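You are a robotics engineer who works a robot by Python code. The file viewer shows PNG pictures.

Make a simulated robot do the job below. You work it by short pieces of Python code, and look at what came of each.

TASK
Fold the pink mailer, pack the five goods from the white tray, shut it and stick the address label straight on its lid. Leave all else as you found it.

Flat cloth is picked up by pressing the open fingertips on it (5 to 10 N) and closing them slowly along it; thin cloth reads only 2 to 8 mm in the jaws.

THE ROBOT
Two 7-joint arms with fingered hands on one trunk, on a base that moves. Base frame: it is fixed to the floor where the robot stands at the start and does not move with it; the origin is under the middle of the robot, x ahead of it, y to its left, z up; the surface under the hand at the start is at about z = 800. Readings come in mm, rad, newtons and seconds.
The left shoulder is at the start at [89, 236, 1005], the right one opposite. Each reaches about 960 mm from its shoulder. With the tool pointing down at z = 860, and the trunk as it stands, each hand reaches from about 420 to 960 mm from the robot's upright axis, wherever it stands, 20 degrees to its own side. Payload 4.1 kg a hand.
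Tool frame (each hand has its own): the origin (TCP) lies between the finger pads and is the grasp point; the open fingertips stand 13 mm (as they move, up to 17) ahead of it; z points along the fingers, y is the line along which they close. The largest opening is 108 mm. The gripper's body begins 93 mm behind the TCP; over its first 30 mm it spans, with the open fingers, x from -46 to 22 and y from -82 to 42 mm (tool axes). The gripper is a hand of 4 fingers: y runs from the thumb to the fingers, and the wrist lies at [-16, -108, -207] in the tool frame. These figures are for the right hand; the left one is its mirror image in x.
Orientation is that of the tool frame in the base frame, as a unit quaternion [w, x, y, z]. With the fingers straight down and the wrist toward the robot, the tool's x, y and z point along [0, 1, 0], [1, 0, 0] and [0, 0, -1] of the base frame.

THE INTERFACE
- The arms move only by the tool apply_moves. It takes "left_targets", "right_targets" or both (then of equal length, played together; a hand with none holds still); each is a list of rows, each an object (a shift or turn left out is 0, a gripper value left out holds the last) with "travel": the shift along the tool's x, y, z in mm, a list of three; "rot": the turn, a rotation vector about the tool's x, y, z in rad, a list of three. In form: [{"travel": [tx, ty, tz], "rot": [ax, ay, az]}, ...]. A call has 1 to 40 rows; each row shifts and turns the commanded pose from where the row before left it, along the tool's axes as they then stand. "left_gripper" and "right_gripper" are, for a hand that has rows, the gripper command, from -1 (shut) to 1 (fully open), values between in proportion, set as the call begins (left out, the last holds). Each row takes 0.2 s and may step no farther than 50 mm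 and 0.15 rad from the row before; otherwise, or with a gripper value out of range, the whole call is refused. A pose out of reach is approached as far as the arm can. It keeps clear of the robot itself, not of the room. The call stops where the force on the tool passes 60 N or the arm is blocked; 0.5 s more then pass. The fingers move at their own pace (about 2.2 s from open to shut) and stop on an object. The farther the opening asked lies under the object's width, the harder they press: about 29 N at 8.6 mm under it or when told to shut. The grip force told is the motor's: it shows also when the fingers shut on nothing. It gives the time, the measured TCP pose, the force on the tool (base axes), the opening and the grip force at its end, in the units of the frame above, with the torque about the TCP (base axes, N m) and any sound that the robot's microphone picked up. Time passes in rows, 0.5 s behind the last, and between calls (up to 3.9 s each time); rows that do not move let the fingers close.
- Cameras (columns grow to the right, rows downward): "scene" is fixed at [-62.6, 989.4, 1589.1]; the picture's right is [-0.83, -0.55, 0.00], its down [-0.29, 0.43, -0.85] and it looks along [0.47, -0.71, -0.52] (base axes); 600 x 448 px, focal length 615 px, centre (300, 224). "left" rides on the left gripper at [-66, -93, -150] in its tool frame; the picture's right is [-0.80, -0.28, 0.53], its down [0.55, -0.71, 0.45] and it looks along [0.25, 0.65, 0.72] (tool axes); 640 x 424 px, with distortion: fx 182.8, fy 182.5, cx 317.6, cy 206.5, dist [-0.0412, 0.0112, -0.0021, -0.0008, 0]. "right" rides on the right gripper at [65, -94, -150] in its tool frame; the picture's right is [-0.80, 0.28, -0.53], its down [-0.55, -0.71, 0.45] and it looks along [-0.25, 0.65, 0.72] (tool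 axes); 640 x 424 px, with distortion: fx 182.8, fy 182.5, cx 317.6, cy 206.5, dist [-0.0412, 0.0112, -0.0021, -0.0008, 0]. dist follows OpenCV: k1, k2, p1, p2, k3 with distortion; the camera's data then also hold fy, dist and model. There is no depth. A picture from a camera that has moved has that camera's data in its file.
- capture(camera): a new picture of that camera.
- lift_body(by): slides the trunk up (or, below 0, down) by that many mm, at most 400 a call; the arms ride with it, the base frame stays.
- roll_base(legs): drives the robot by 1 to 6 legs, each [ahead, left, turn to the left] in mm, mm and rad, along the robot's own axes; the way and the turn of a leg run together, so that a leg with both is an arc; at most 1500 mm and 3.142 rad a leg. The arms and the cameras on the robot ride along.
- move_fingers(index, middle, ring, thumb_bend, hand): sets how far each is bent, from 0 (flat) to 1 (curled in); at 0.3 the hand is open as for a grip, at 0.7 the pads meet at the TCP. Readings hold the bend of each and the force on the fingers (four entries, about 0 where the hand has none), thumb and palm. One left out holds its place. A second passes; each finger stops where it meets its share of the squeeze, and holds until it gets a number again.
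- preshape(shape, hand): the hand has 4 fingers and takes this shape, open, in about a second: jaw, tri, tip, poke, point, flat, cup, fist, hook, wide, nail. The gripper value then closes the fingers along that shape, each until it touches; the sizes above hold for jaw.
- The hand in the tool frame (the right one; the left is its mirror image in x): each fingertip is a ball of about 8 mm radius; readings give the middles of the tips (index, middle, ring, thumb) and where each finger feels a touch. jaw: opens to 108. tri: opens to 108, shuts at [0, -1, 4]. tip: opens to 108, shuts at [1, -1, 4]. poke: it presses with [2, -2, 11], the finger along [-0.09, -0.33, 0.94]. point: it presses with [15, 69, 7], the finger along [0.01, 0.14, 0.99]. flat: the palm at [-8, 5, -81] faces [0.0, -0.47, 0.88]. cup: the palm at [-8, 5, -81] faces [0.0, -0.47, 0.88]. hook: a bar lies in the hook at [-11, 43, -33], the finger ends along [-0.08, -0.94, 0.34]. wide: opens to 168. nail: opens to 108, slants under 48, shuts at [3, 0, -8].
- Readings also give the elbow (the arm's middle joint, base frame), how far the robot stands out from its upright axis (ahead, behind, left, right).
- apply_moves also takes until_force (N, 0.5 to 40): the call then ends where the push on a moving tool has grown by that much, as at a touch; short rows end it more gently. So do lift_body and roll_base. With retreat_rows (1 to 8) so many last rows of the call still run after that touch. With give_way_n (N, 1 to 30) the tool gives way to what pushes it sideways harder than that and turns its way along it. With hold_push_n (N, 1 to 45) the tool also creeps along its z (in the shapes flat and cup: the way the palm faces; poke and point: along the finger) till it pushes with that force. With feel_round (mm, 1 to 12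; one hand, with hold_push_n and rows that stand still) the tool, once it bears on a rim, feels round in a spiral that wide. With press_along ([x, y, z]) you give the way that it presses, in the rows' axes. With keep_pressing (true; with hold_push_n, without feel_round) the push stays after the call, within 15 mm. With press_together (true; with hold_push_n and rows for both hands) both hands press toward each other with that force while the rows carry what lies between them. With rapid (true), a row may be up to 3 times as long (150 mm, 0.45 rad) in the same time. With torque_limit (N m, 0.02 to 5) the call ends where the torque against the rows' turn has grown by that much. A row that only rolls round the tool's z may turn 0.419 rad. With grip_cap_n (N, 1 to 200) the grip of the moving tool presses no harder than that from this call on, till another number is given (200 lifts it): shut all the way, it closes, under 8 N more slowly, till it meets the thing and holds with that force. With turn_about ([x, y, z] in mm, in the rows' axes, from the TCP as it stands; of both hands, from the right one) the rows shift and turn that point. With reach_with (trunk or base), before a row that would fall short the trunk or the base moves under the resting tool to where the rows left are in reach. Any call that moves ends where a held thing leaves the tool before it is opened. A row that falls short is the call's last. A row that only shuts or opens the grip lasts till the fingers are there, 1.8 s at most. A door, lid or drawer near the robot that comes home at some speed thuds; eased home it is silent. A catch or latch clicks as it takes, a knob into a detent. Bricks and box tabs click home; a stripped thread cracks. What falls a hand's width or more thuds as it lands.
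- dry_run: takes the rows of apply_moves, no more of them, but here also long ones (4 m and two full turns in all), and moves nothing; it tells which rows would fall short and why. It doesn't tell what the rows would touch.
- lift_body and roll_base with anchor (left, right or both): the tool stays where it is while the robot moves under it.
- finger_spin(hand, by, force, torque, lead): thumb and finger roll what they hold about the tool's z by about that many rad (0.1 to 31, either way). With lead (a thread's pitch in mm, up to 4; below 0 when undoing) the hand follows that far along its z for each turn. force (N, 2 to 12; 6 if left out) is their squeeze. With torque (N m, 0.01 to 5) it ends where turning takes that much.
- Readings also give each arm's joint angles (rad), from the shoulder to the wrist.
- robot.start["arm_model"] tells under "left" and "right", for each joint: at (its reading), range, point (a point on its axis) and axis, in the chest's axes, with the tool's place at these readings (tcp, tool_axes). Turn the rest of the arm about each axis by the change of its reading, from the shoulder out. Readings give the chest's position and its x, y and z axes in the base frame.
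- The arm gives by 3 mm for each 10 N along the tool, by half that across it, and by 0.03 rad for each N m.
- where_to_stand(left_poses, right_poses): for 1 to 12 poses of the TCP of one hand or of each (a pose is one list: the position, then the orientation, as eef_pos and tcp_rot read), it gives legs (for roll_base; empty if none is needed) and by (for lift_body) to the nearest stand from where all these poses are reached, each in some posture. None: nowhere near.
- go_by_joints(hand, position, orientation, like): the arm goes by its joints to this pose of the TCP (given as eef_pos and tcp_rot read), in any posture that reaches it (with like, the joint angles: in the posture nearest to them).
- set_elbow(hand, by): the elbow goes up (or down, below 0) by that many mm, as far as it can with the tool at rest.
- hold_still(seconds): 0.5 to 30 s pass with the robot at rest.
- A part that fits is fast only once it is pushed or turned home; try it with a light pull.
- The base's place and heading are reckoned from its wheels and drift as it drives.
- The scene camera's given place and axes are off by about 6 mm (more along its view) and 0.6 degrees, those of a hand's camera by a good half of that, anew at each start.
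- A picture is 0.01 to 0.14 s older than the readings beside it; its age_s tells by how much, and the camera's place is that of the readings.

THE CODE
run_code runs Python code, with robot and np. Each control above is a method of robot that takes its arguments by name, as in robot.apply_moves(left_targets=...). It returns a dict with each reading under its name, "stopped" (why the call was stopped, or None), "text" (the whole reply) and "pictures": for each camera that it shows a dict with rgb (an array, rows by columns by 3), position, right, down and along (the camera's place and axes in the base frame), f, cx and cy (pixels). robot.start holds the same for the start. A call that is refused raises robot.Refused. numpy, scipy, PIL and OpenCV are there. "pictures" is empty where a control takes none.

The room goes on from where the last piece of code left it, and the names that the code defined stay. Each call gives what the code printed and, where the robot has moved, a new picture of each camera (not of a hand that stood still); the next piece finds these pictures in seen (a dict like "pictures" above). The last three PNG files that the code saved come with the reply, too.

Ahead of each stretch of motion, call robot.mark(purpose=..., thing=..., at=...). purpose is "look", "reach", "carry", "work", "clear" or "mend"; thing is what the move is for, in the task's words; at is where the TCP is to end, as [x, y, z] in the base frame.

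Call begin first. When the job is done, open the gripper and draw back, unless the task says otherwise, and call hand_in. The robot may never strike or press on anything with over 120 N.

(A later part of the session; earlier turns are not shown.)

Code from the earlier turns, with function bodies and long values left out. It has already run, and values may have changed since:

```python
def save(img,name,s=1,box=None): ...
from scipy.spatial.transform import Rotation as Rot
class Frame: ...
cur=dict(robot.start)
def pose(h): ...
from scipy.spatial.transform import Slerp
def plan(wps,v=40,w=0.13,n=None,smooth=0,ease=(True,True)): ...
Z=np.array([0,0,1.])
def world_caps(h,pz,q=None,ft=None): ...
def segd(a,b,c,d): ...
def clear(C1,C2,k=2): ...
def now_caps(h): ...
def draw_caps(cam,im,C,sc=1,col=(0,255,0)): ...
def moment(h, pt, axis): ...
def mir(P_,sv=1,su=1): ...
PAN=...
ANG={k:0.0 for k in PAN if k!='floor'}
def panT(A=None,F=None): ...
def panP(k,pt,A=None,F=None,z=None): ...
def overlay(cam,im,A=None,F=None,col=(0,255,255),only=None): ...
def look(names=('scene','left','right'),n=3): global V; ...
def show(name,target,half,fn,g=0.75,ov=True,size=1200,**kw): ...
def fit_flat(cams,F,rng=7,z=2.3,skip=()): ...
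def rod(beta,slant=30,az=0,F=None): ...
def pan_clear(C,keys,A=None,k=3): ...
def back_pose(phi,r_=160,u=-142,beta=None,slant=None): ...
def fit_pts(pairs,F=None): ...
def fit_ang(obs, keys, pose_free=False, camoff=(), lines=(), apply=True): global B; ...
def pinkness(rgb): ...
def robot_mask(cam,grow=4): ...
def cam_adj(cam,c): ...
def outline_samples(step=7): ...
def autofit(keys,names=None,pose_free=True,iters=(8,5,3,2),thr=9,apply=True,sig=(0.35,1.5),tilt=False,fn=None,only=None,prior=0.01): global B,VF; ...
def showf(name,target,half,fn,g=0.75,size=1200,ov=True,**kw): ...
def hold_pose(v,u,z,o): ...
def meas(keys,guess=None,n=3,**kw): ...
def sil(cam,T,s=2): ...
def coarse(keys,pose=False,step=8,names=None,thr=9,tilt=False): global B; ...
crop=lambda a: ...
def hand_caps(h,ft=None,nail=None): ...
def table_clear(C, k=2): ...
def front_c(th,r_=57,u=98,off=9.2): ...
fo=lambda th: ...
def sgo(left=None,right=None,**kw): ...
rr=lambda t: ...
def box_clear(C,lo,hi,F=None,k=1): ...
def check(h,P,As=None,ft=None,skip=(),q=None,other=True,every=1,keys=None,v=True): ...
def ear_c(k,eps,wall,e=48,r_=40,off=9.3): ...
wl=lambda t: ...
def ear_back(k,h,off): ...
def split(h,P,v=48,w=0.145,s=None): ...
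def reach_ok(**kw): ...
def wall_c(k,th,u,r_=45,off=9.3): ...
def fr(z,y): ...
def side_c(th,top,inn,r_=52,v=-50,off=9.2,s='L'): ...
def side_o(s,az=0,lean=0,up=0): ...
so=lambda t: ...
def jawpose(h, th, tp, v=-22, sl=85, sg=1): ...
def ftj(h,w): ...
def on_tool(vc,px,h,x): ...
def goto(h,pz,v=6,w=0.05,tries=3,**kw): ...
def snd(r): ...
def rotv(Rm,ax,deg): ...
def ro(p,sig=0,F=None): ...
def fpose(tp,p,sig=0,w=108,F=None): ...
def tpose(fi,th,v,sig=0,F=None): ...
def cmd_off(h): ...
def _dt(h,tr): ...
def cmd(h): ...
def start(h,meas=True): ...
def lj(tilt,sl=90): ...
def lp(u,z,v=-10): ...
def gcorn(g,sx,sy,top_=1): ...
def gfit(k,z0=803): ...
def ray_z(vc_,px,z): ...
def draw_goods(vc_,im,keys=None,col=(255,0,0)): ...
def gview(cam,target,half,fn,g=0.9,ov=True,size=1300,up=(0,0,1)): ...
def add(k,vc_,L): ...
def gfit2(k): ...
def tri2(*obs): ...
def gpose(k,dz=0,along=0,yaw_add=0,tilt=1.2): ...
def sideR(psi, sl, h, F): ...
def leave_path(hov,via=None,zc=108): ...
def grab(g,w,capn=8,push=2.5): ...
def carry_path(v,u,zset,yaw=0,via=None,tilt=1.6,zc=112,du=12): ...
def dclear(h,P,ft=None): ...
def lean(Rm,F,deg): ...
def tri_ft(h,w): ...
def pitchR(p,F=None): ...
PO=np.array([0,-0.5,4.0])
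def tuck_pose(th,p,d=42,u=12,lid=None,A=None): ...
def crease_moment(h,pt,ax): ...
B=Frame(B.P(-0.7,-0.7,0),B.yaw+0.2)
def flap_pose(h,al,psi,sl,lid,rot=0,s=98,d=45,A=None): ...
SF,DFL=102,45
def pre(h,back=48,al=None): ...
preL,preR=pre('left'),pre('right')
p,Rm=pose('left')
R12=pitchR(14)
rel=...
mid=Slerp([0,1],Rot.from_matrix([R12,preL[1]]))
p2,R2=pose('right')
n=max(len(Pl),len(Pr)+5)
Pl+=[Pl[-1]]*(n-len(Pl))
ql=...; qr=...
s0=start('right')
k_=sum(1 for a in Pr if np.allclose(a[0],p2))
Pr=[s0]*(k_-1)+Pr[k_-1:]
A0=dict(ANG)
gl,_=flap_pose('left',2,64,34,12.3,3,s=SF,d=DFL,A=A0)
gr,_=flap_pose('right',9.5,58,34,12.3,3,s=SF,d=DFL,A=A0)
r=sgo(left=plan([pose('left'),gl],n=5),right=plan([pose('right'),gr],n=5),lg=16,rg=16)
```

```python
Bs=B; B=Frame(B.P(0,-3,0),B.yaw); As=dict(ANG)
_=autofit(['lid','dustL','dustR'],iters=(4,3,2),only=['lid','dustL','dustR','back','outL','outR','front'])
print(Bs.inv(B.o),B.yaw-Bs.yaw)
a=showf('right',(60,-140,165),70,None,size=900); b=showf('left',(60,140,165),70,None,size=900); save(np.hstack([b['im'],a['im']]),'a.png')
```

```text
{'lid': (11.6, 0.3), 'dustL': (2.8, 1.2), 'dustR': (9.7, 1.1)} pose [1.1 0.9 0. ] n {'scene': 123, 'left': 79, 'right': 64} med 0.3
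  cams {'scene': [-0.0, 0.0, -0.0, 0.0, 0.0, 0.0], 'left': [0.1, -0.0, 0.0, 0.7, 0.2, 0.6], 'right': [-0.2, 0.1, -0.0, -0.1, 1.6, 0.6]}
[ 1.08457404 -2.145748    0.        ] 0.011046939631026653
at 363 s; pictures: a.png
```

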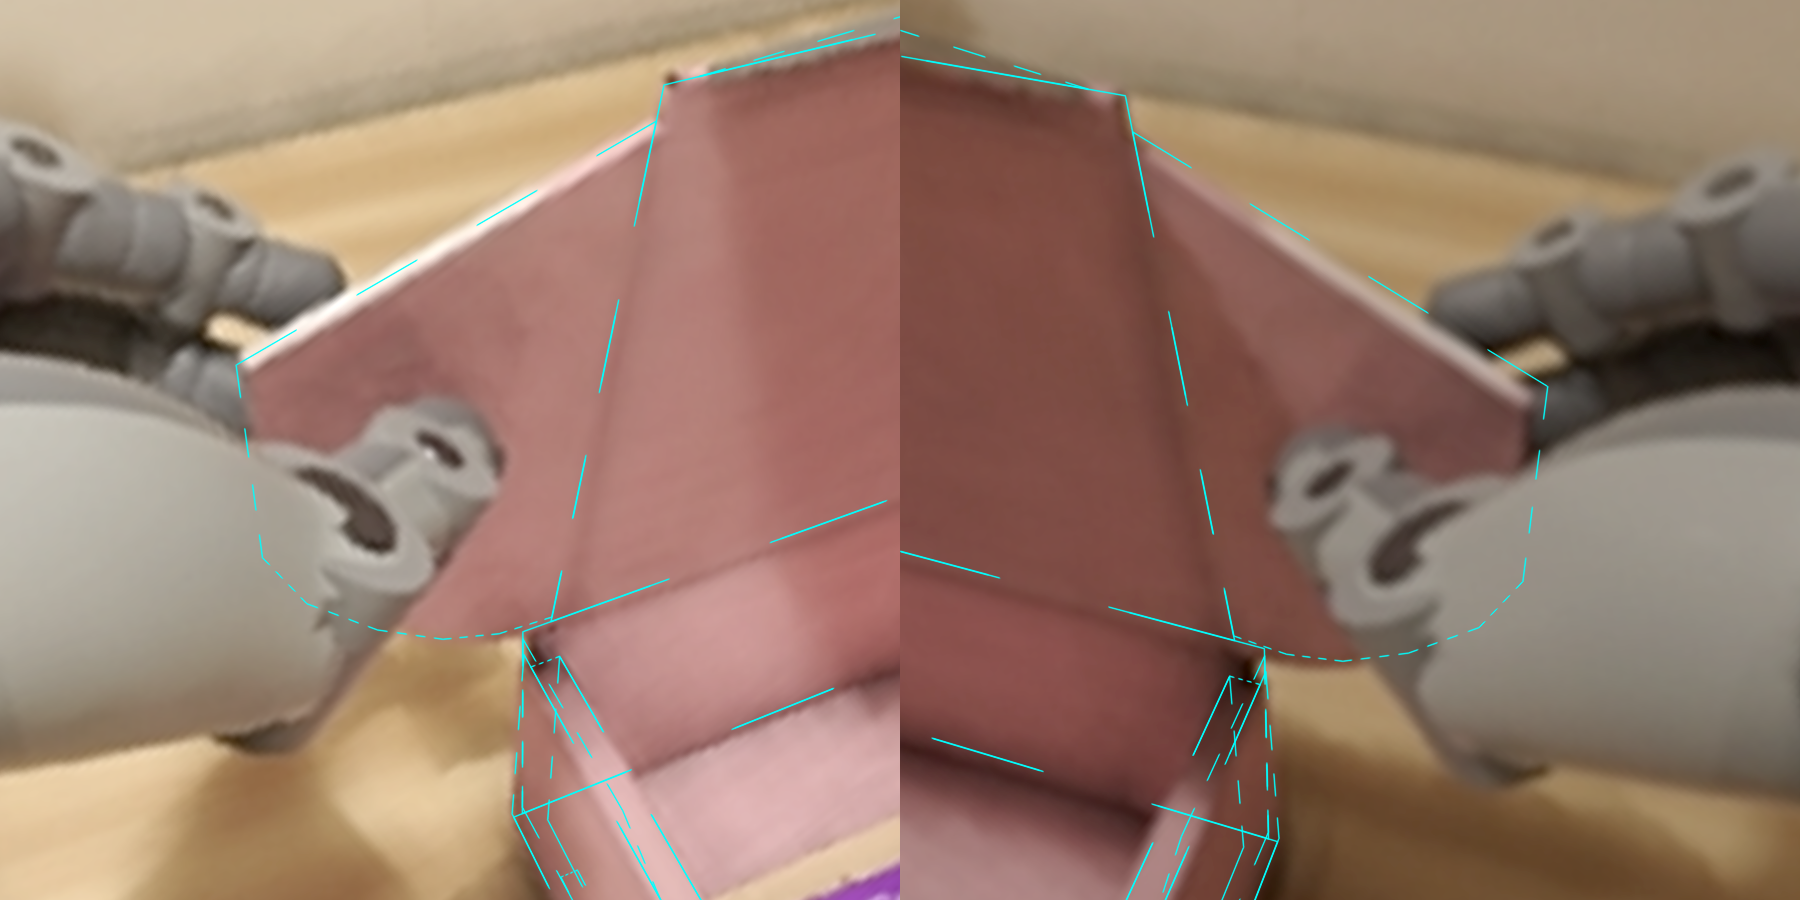

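```python
for k,sg in(('dustL',1),('dustR',-1)): v_=PAN[k]; PAN[k]=(v_[0],(0,sg*104.7),v_[2],v_[3])
A0=dict(ANG); PIN={}
for h,k,sg in(('left','dustL',1),('right','dustR',-1)):
    p,Rm=pose(h); T_=panT()[k]; loc=(p+Rm@PO-T_[1])@T_[0]; PIN[h]=(float(loc[0]-147.5),float(sg*loc[1]-106.5)); print(h,loc,PIN[h])
def fp(h,al,psi,lid,rot=3,sl=34): return flap_pose(h,al,psi,sl,lid,rot,s=PIN[h][0],d=PIN[h][1]-0.5,A=A0)[0]
tt=np.array([0.06,0.17,0.3,0.44,0.58,0.72,0.86,0.95,1.0])
Pl=[pose('left')]*2+[fp('left',np.interp(t,[0,1],[2.8,58]),np.interp(t,[0,0.6,1],[64,33,28]),np.interp(t,[0,1],[11.6,9])) for t in tt]
Pr=[pose('right')]*2+[fp('right',np.interp(t,[0,1],[9.7,58]),np.interp(t,[0,0.6,1],[58,32,28]),np.interp(t,[0,1],[11.6,9])) for t in tt]
robot.mark(purpose='work',thing='dust flaps of the pink mailer',at=[round(float(a)) for a in fp('left',96,28,9)[0]])
r=sgo(left=Pl,right=Pr,lg=0,rg=0,grip_cap_n=200); snd(r); print(cur['left_fingertips'],cur['right_fingertips'],cur['left_joint angles'],cur['right_joint angles'])
ANG.update(dustL=50,dustR=50,lid=11); look(); _=autofit(['lid','dustL','dustR','tuck'],iters=(12,8,5,3,2))
a=showf('right',(40,-90,150),120,None,size=900); b=showf('left',(40,90,150),120,None,size=900); save(np.hstack([b['im'],a['im']]),'a.png')
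```

```text
left [248.96725526 153.55240022   0.42052066] (101.46725525568186, 47.05240022312549)
right [ 249.54129882 -150.73717064    4.62799548] (102.04129881566226, 44.23717064431128)
t 365.5 stopped: None | 
  left box [ 30.1 134.7 174.7] F [-0.3  4.2 -0.2] w 0.4 g 29.1 ff [15.6, 15.0, 0.0, 0.0, 27.3, 0.1]
  right box [  32.3 -134.   176.8] F [-1.2 -3.6  0. ] w 0.0 g 28.6 ff [18.1, 12.3, 0.0, 0.1, 27.1, 0.0]
  tips [[40.3, 134.1, 184.0], [28.8, 127.3, 174.0]] touch [[-11.9, 0.4, 3.0], [7.3, 1.9, 3.1], None, [-2.2, -1.8, 3.1]] [[37.9, 130.8, 183.3], [30.1, 137.0, 166.9], [32.6, 131.3, 174.9]] mean [0. 0. 0.]
  tips [[42.3, -133.0, 186.1], [31.2, -126.8, 176.0]] touch [[13.3, -0.6, 2.9], [-11.9, 2.8, 2.1], None, [2.4, -1.9, 2.7]] [[40.3, -128.9, 186.6], [29.9, -138.9, 165.6], [34.6, -130.7, 177.4]] mean [0. 0. 0.]
   left rows 11 meas-aim [-0.4  2.3 -0.3] deg 0.46
   right rows 11 meas-aim [-0.6 -3.2  1. ] deg 0.42
[[-12.7, 4.5, 3.2], [7.2, 6.1, 2.3], [27.0, -4.9, -70.7], [-0.7, -7.2, 2.2]] [[12.7, 4.0, 3.1], [-11.4, 7.5, 2.6], [-27.3, -4.3, -71.0], [0.7, -7.0, 2.3]] [1.176, 0.731, -0.939, 1.951, 0.271, -1.637, 2.531] [1.801, 1.011, -1.497, 1.852, -2.395, 1.471, -0.295]
{'lid': (7.6, 0.3), 'dustL': (51.7, 1.7), 'dustR': (48.2, 1.8), 'tuck': (49.2, 0.6)} pose [-1.6  1.1 -0.1] n {'scene': 202, 'left': 70, 'right': 41} med 0.27
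  cams {'scene': [0.0, 0.0, -0.1, -0.0, -0.0, -0.0], 'left': [-0.1, 0.2, -0.3, 0.2, 1.4, 1.0], 'right': [-0.2, 0.0, 0.0, -0.2, 0.5, -0.7]}
at 366 s; pictures: scene, right, left, a.png
```

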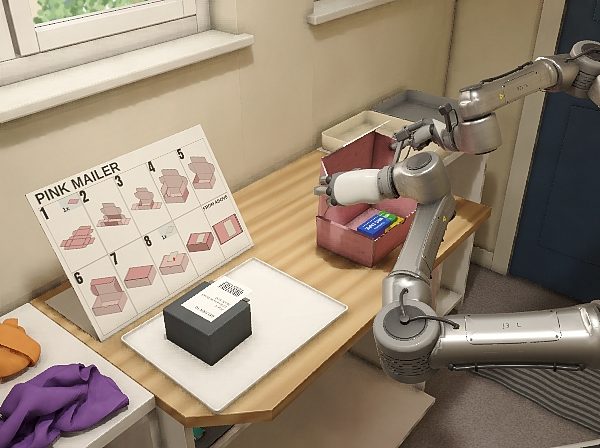

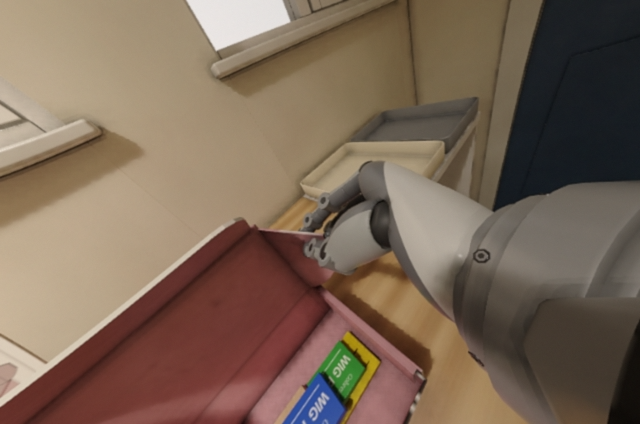

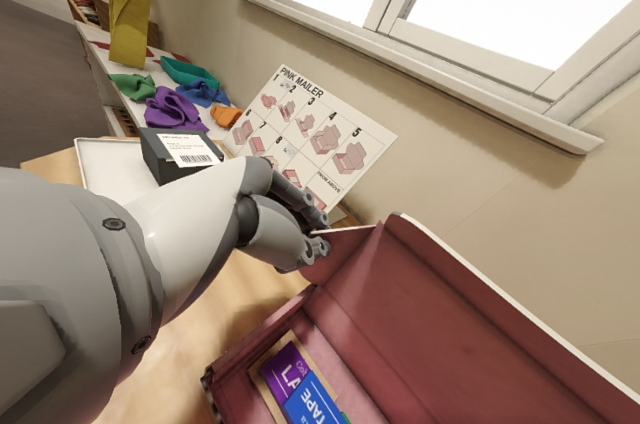

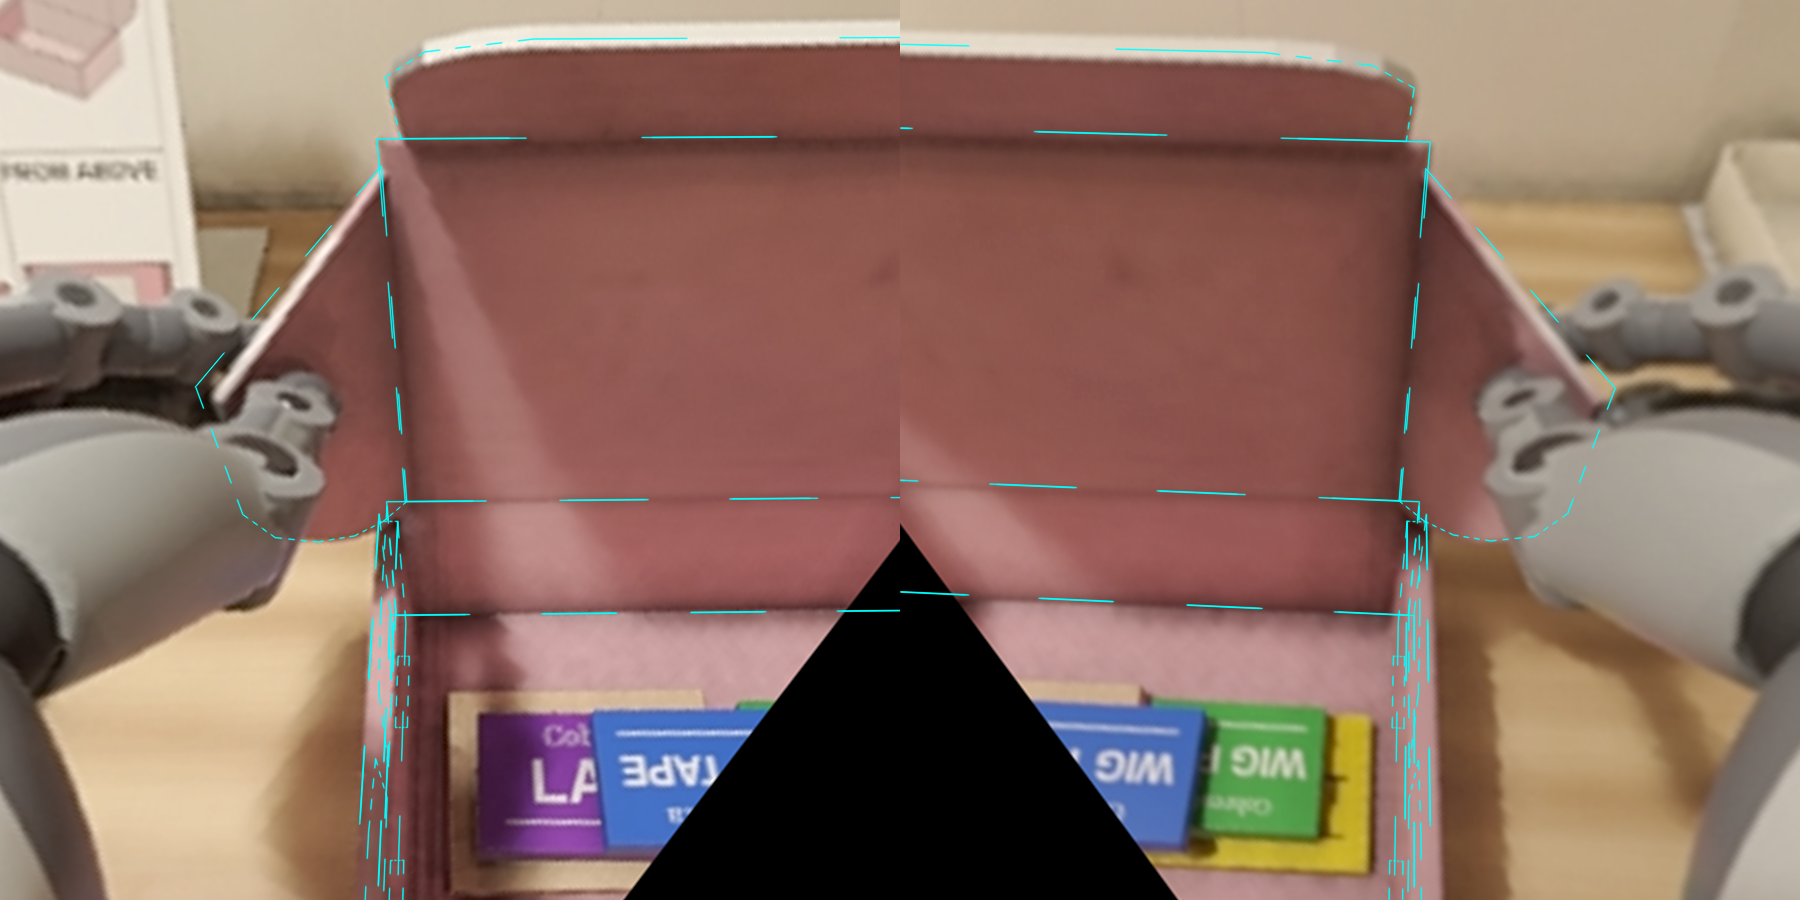

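```python
ANG.update(dustL=56,dustR=56); A0=dict(ANG)
als=[65,74,83,91,97,100]
Pl=[fp('left',a,28,9) for a in als]; Pr=[fp('right',a,28,9) for a in als]
r=sgo(left=Pl,right=Pr,lg=0,rg=0,grip_cap_n=8); snd(r); print(cur['left_fingertips'],cur['right_fingertips'],cur['left_joint angles'],cur['right_joint angles'])
ANG.update(dustL=92,dustR=92); look(); _=autofit(['lid','tuck'],iters=(6,4,3,2),only=['lid','tuck','back','outL','outR','front'])
a=showf('right',(40,-90,150),120,None,size=900); b=showf('left',(40,90,150),120,None,size=900); save(np.hstack([b['im'],a['im']]),'a.png')
print(clear(now_caps('left'),now_caps('right'),2))
```

```text
t 367.2 stopped: None | 
  left box [ 23.6 104.  174.8] F [-0.5  8.8  0.5] w 0.7 g 7.9 ff [15.8, 2.4, 0.0, 0.1, 9.8, 0.0]
  right box [  26.9 -101.8  175.9] F [-1.5 -8.4  2.7] w 0.8 g 8.4 ff [17.4, 0.6, 0.0, 0.0, 10.2, 0.0]
  tips [[37.0, 109.6, 180.2], [22.5, 93.9, 173.6]] touch [[-11.2, 7.1, 8.6], [5.5, 3.4, 12.7], None, [0.4, -6.8, -5.9]] [[38.4, 104.3, 180.1], [32.4, 103.7, 163.6], [15.8, 100.2, 177.3]] mean [0. 0. 0.]
  tips [[40.0, -105.8, 182.4], [26.1, -92.1, 175.3]] touch [[11.6, 6.0, 7.1], [-4.8, 3.5, 11.0], None, [-0.6, -7.2, -2.6]] [[40.3, -101.5, 182.3], [34.7, -101.9, 166.2], [21.3, -96.5, 176.6]] mean [0. 0. 0.]
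   left rows 6 meas-aim [-0.4  5.7  0.2] deg 1.34
   right rows 6 meas-aim [ 0.2 -3.   0.5] deg 1.02
[[-9.3, 11.2, 5.5], [9.6, 6.6, 3.7], [27.0, -4.9, -70.7], [-1.0, -9.5, 3.6]] [[10.5, 9.7, 5.2], [-8.8, 7.8, 5.3], [-27.3, -4.3, -71.0], [1.6, -8.9, 3.4]] [1.215, 0.672, -0.97, 1.953, 0.257, -1.712, 2.569] [1.812, 0.934, -1.482, 1.833, -2.384, 1.534, -0.257]
{'lid': (8.2, 0.3), 'tuck': (48.5, 0.6)} pose [2.7 1.9 0.3] n {'scene': 139, 'left': 45, 'right': 37} med 0.22
  cams {'scene': [-0.1, -0.1, -0.0, -0.1, 0.0, -0.1], 'left': [-0.1, 0.0, 0.0, -0.0, 0.4, -0.5], 'right': [0.0, -0.1, 0.1, 0.4, 1.0, 1.3]}
[(81, 'cam', 'cam'), (85, 'wrist2', 'wrist2')]
at 367 s; pictures: scene, right, left, a.png
```

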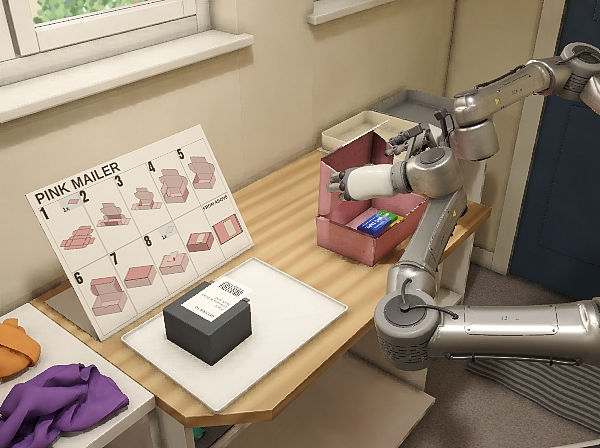

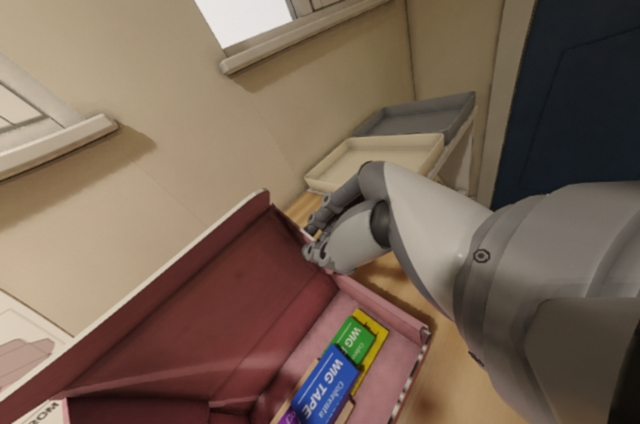

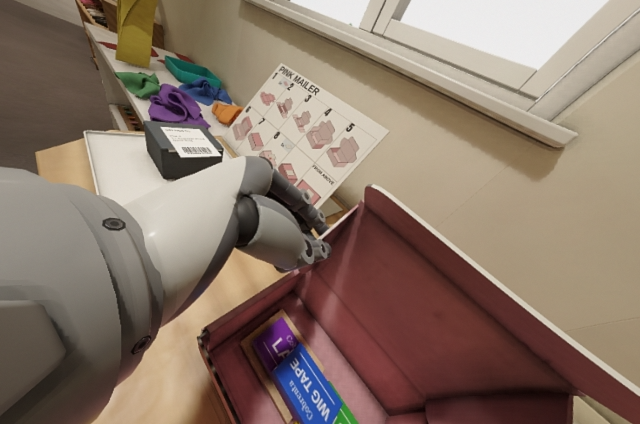

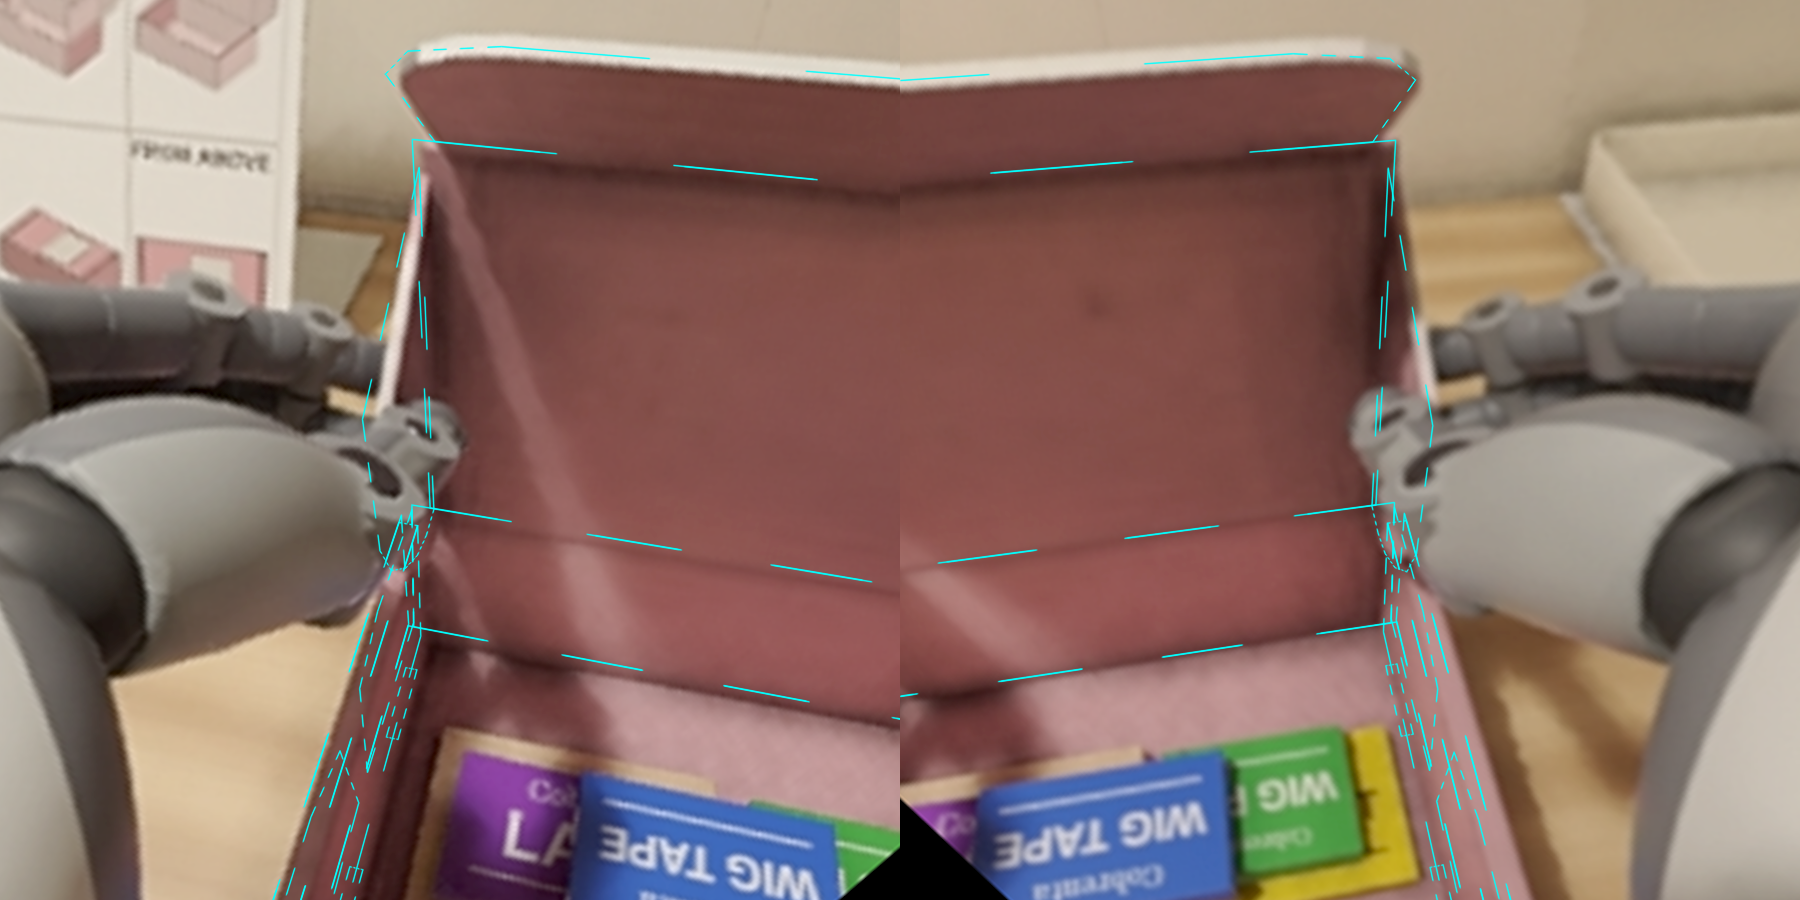

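```python
B=Frame(B.P(-1.0,-1.4,0),B.yaw-0.15); ANG.update(dustL=94,dustR=95,lid=8.0,tuck=48)
SL,SR=start('left'),start('right'); Hh=panP('lid',(147.5,0))
print(np.round(B.inv(SL[0]),1),np.round(B.inv(SR[0]),1),np.round(B.inv(Hh),1))
def lower(S,dl,rot,du=0):
    piv=S[0]+S[1]@np.array([0,1,2.]); Q=Rot.from_rotvec(-B.R[:,1]*np.radians(dl)).as_matrix()
    R_=Rot.from_rotvec(-B.R[:,1]*np.radians(rot)).as_matrix()@S[1]
    return (Hh+Q@(piv-Hh)-R_@np.array([0,1,2.])+B.R[:,1]*du,R_)
DL=[2,6,11,16,21,26,31,36,41,45,47]; RO=np.interp(DL,[0,16,30,47],[0,15,21,23])
PlC=[lower(SL,a,b,np.interp(a,[0,8],[0,1.2])) for a,b in zip(DL,RO)]; PrC=[lower(SR,a,b,-np.interp(a,[0,8],[0,0.6])) for a,b in zip(DL,RO)]
ql=np.array(cur['left_joint angles']); qr=np.array(cur['right_joint angles'])
for i in(3,6,8,10):
    A=dict(ANG,lid=8+DL[i]); print(DL[i],np.round(B.inv(PlC[i][0])))
    qr,_=check('right',[(PrC[i][0]-B.R[:,1]*2,PrC[i][1])],As=[A],q=qr,other=None,skip=[(a,'dustR') for a in('idx3','mid3','th3','th2')])
    ql,_=check('left',[(PlC[i][0]+B.R[:,1]*3,PlC[i][1])],As=[A],q=ql,other=world_caps('right',PrC[i],qr),skip=[(a,'dustL') for a in('idx3','mid3','th3','th2')])
print(reach_ok(left=PlC,right=PrC))
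```

```text
[ 22.4  97.8 175.1] [ 24.1 -99.7 175.2] [80.8 -0.  74.3]
16 [ -3.  99. 155.]
0 e0 m0.23 [ 2.  -2.6  1.6  0.1] [(13, 'idx2', 'dustR'), (17, 'mid2', 'dustR'), (22, 'th1', 'dustR')] [(132, 'ring1', 'table')] [(99,)]
0 e0 m0.42 [ 2.  -0.2 -1.6  2.6] [(14, 'idx2', 'dustL'), (16, 'mid2', 'dustL'), (24, 'th1', 'dustL')] [(86, 'fore', 'table')] [(72, 'cam', 'wrist2')]
31 [-21.  99. 131.]
0 e0 m0.21 [ 2.  -2.6  1.7  0.5] [(13, 'idx2', 'dustR'), (17, 'mid2', 'dustR'), (22, 'th1', 'dustR')] [(95, 'flange', 'table')] [(99,)]
0 e0 m0.51 [ 2.  -0.5 -1.5  2.5] [(14, 'idx2', 'dustL'), (16, 'mid2', 'dustL'), (23, 'th1', 'dustL')] [(66, 'wrist2', 'table')] [(53, 'cam', 'wrist2')]
41 [-29.  99. 113.]
0 e0 m0.26 [ 2.  -2.6  1.7  0.6] [(13, 'idx2', 'dustR'), (14, 'ring2', 'outR'), (15, 'ring2', 'topR')] [(74, 'flange', 'table')] [(99,)]
0 e0 m0.53 [ 2.  -0.6 -1.4  2.4] [(13, 'idx2', 'dustL'), (13, 'ring2', 'outL'), (14, 'ring2', 'topL')] [(59, 'wrist2', 'table')] [(46, 'cam', 'wrist2')]
47 [-33.  99. 101.]
0 e0 m0.28 [ 2.  -2.6  1.7  0.7] [(4, 'ring2', 'outR'), (5, 'ring2', 'front'), (6, 'ring2', 'topR')] [(61, 'flange', 'table')] [(99,)]
0 e0 m0.54 [ 2.  -0.6 -1.3  2.4] [(4, 'ring2', 'front'), (4, 'ring2', 'outL'), (5, 'ring2', 'topL')] [(55, 'wrist2', 'table')] [(43, 'cam', 'wrist2')]
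True
at 367 s; pictures: scene
```

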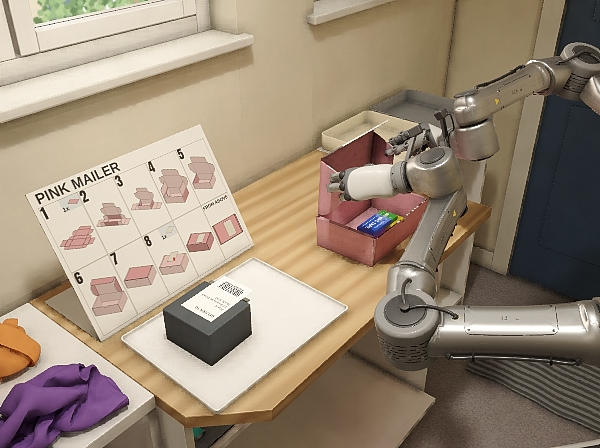

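```python
robot.mark(purpose='work',thing='lid of the pink mailer',at=[round(float(a)) for a in PlC[-1][0]])
r=sgo(left=PlC[:6],right=PrC[:6],lg=0,rg=0,grip_cap_n=4.5); snd(r); print(cur['left_fingertips'],cur['right_fingertips'],cur['left_torque'],cur['right_torque'])
ANG.update(lid=33); look(); _=autofit(['lid','tuck'],iters=(10,6,4,3,2),only=['lid','tuck','back','outL','outR','front'],apply=False)
a=show('right',(10,-90,120),120,None,size=900); b=show('left',(10,90,120),120,None,size=900); save(np.hstack([b['im'],a['im']]),'a.png'); _=show('scene',(20,0,110),170,'b.png')
```

```text
t 368.9 stopped: None | 
  left box [-18.3 101.7 141.3] F [-1.5  5.1  2.8] w 1.0 g 4.6 ff [9.7, 0.5, 0.0, 0.0, 4.8, 0.0]
  right box [ -14.4 -102.2  143.5] F [-2.3 -5.   4.5] w 2.4 g 4.5 ff [10.1, 0.2, 0.0, 0.0, 5.2, 0.0]
  tips [[-7.4, 106.9, 151.6], [-19.1, 90.7, 139.4]] touch [[-10.6, 6.7, 7.0], [5.6, 3.0, 11.6], None, [0.2, -8.1, -7.7]] [[-7.7, 102.2, 151.0], [-7.5, 101.4, 133.7], [-28.7, 97.4, 141.5]] mean [0. 0. 0.]
  tips [[-3.5, -108.3, 154.1], [-16.3, -92.7, 142.1]] touch [[11.1, 6.8, 6.8], None, None, [-0.6, -7.7, -5.3]] [[-3.9, -102.8, 153.7], [-22.5, -97.5, 142.8]] mean [0. 0. 0.]
   left rows 6 meas-aim [-2.5  2.7  1.8] deg 0.94
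   right rows 6 meas-aim [-0.1 -1.8  3.1] deg 0.83
[[-10.1, 11.1, 5.4], [10.7, 5.7, 3.7], [26.7, -4.7, -68.3], [-0.9, -10.4, 3.9]] [[10.1, 11.9, 5.0], [-8.6, 6.0, 5.1], [-27.2, -6.5, -68.4], [0.8, -9.5, 2.2]] [-0.11, -0.08, 0.21] [0.08, -0.13, -0.18]
{'lid': (33.0, 0.2), 'tuck': (48.7, 0.6)} pose [-0.9 -0.3  0.9] n {'scene': 165, 'left': 41, 'right': 35} med 0.24
  cams {'scene': [-0.1, 0.0, -0.0, 0.0, 0.0, -0.0], 'left': [0.1, 0.2, 0.1, 0.4, 0.6, 1.2], 'right': [-0.3, 0.2, -0.0, 0.7, 0.7, -0.8]}
at 369 s; pictures: scene, right, left, a.png, b.png
```

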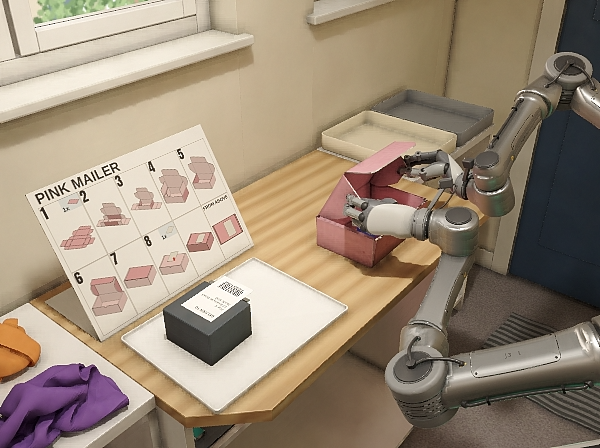

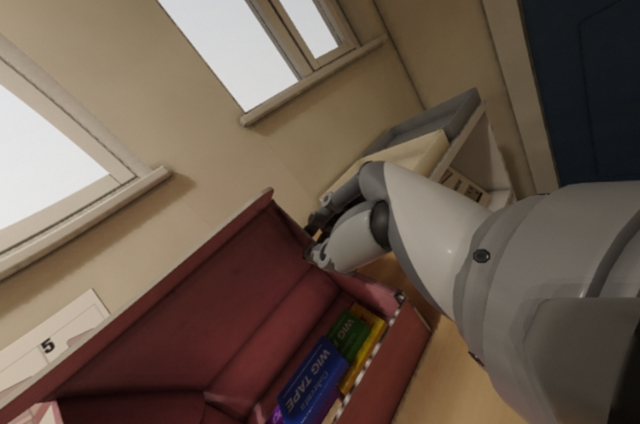

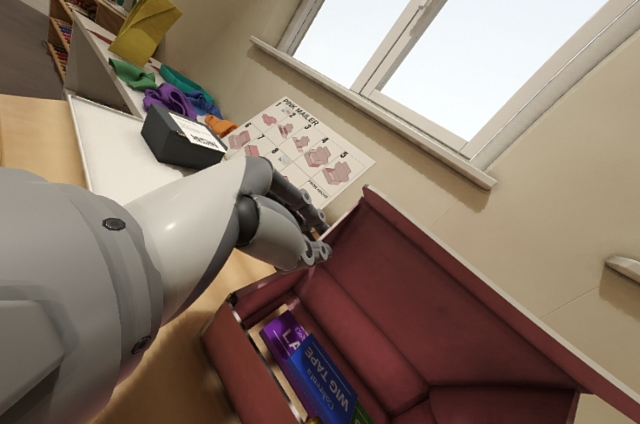

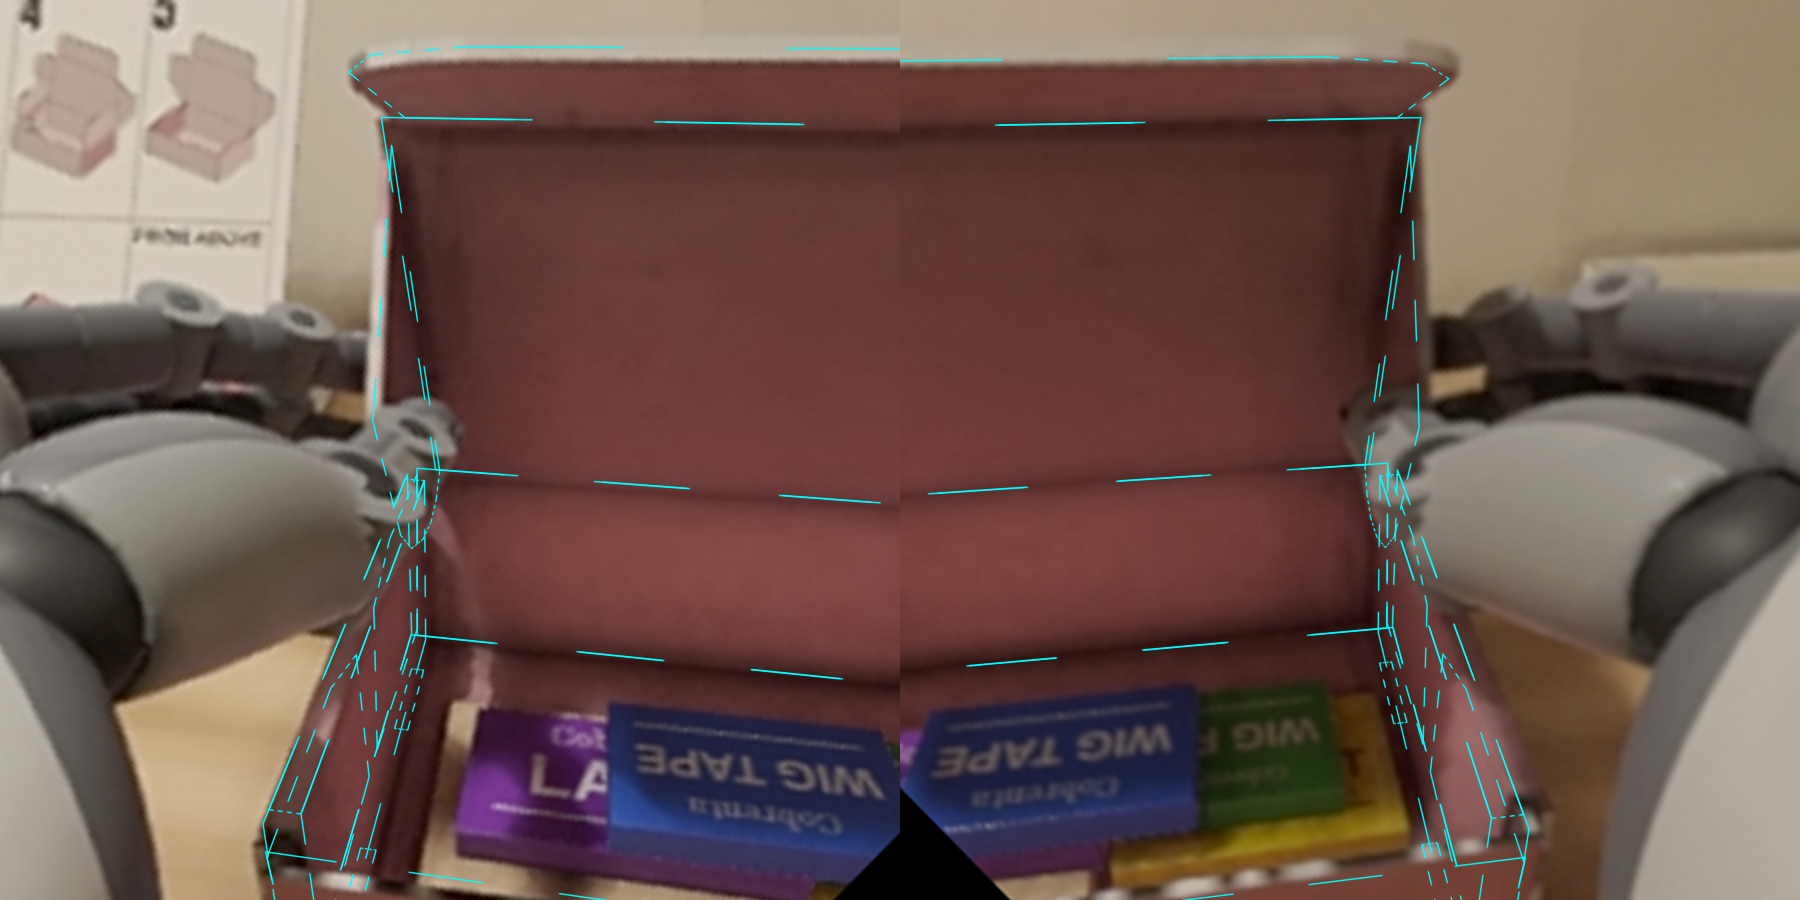

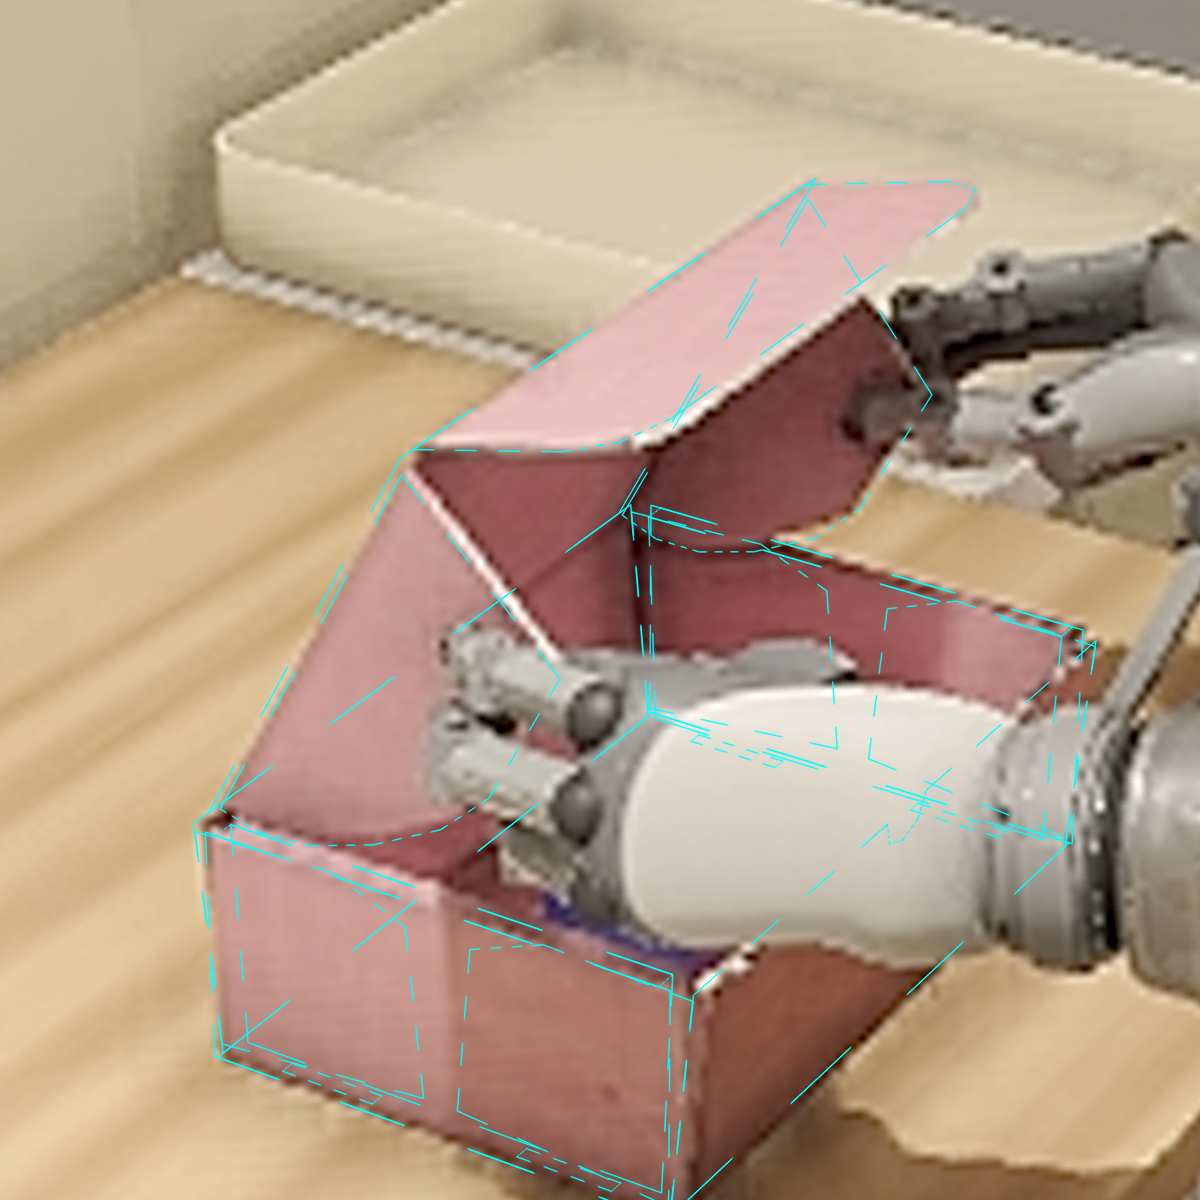

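```python
r=sgo(left=PlC[6:],right=PrC[6:]); snd(r); print(cur['left_fingertips'],cur['right_fingertips'],cur['left_torque'],cur['right_torque'])
ANG.update(lid=54); look(); _=autofit(['lid','tuck'],iters=(10,6,4,3,2),only=['lid','tuck','back','outL','outR','front'],apply=False)
a=show('right',(0,-60,100),130,None,size=900); b=show('left',(0,60,100),130,None,size=900); save(np.hstack([b['im'],a['im']]),'a.png'); _=show('scene',(10,0,100),160,'b.png')
```

```text
t 370.4 stopped: None | 
  left box [-34.2 101.5 101.6] F [-0.2  3.3  2. ] w 1.4 g 4.9 ff [7.0, 0.5, 0.1, 0.1, 3.8, 0.0]
  right box [ -34.  -101.   103.1] F [-0.9 -4.   0.8] w 2.6 g 4.5 ff [8.5, 0.1, 0.0, 0.0, 4.2, 0.0]
  tips [[-23.9, 106.7, 112.6], [-35.9, 91.4, 100.2]] touch [[-11.7, 7.6, 8.4], [5.2, 2.5, 10.3], None, [0.9, -7.7, -6.5]] [[-22.5, 102.0, 112.9], [-24.3, 101.1, 95.2], [-43.4, 97.4, 100.3]] mean [0. 0. 0.]
  tips [[-23.8, -107.1, 114.3], [-35.9, -91.5, 101.6]] touch [[12.2, 7.1, 7.0], None, None, [-1.0, -9.2, -8.0]] [[-23.8, -101.5, 115.0], [-45.2, -96.1, 101.7]] mean [0. 0. 0.]
   left rows 5 meas-aim [-1.3  2.5  0.4] deg 0.66
   right rows 5 meas-aim [-2.3 -0.7  0.5] deg 0.57
[[-10.1, 11.1, 5.4], [10.7, 5.7, 3.7], [26.7, -4.7, -68.3], [-1.1, -9.9, 2.6]] [[10.1, 11.9, 5.0], [-8.6, 6.0, 5.1], [-27.2, -6.5, -68.4], [0.8, -9.5, 2.2]] [-0.07, -0.07, 0.11] [0.06, -0.08, -0.13]
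{'lid': (52.8, 0.3), 'tuck': (51.0, 0.9)} pose [ 2.5 -1.1  0.1] n {'scene': 183, 'left': 72, 'right': 50} med 0.4
  cams {'scene': [-0.0, 0.0, -0.0, 0.0, 0.0, -0.0], 'left': [-0.1, 0.2, -0.2, 0.7, 0.8, 0.4], 'right': [-0.2, 0.1, -0.0, 0.0, 0.9, -0.6]}
at 370 s; pictures: scene, right, left, a.png, b.png
```

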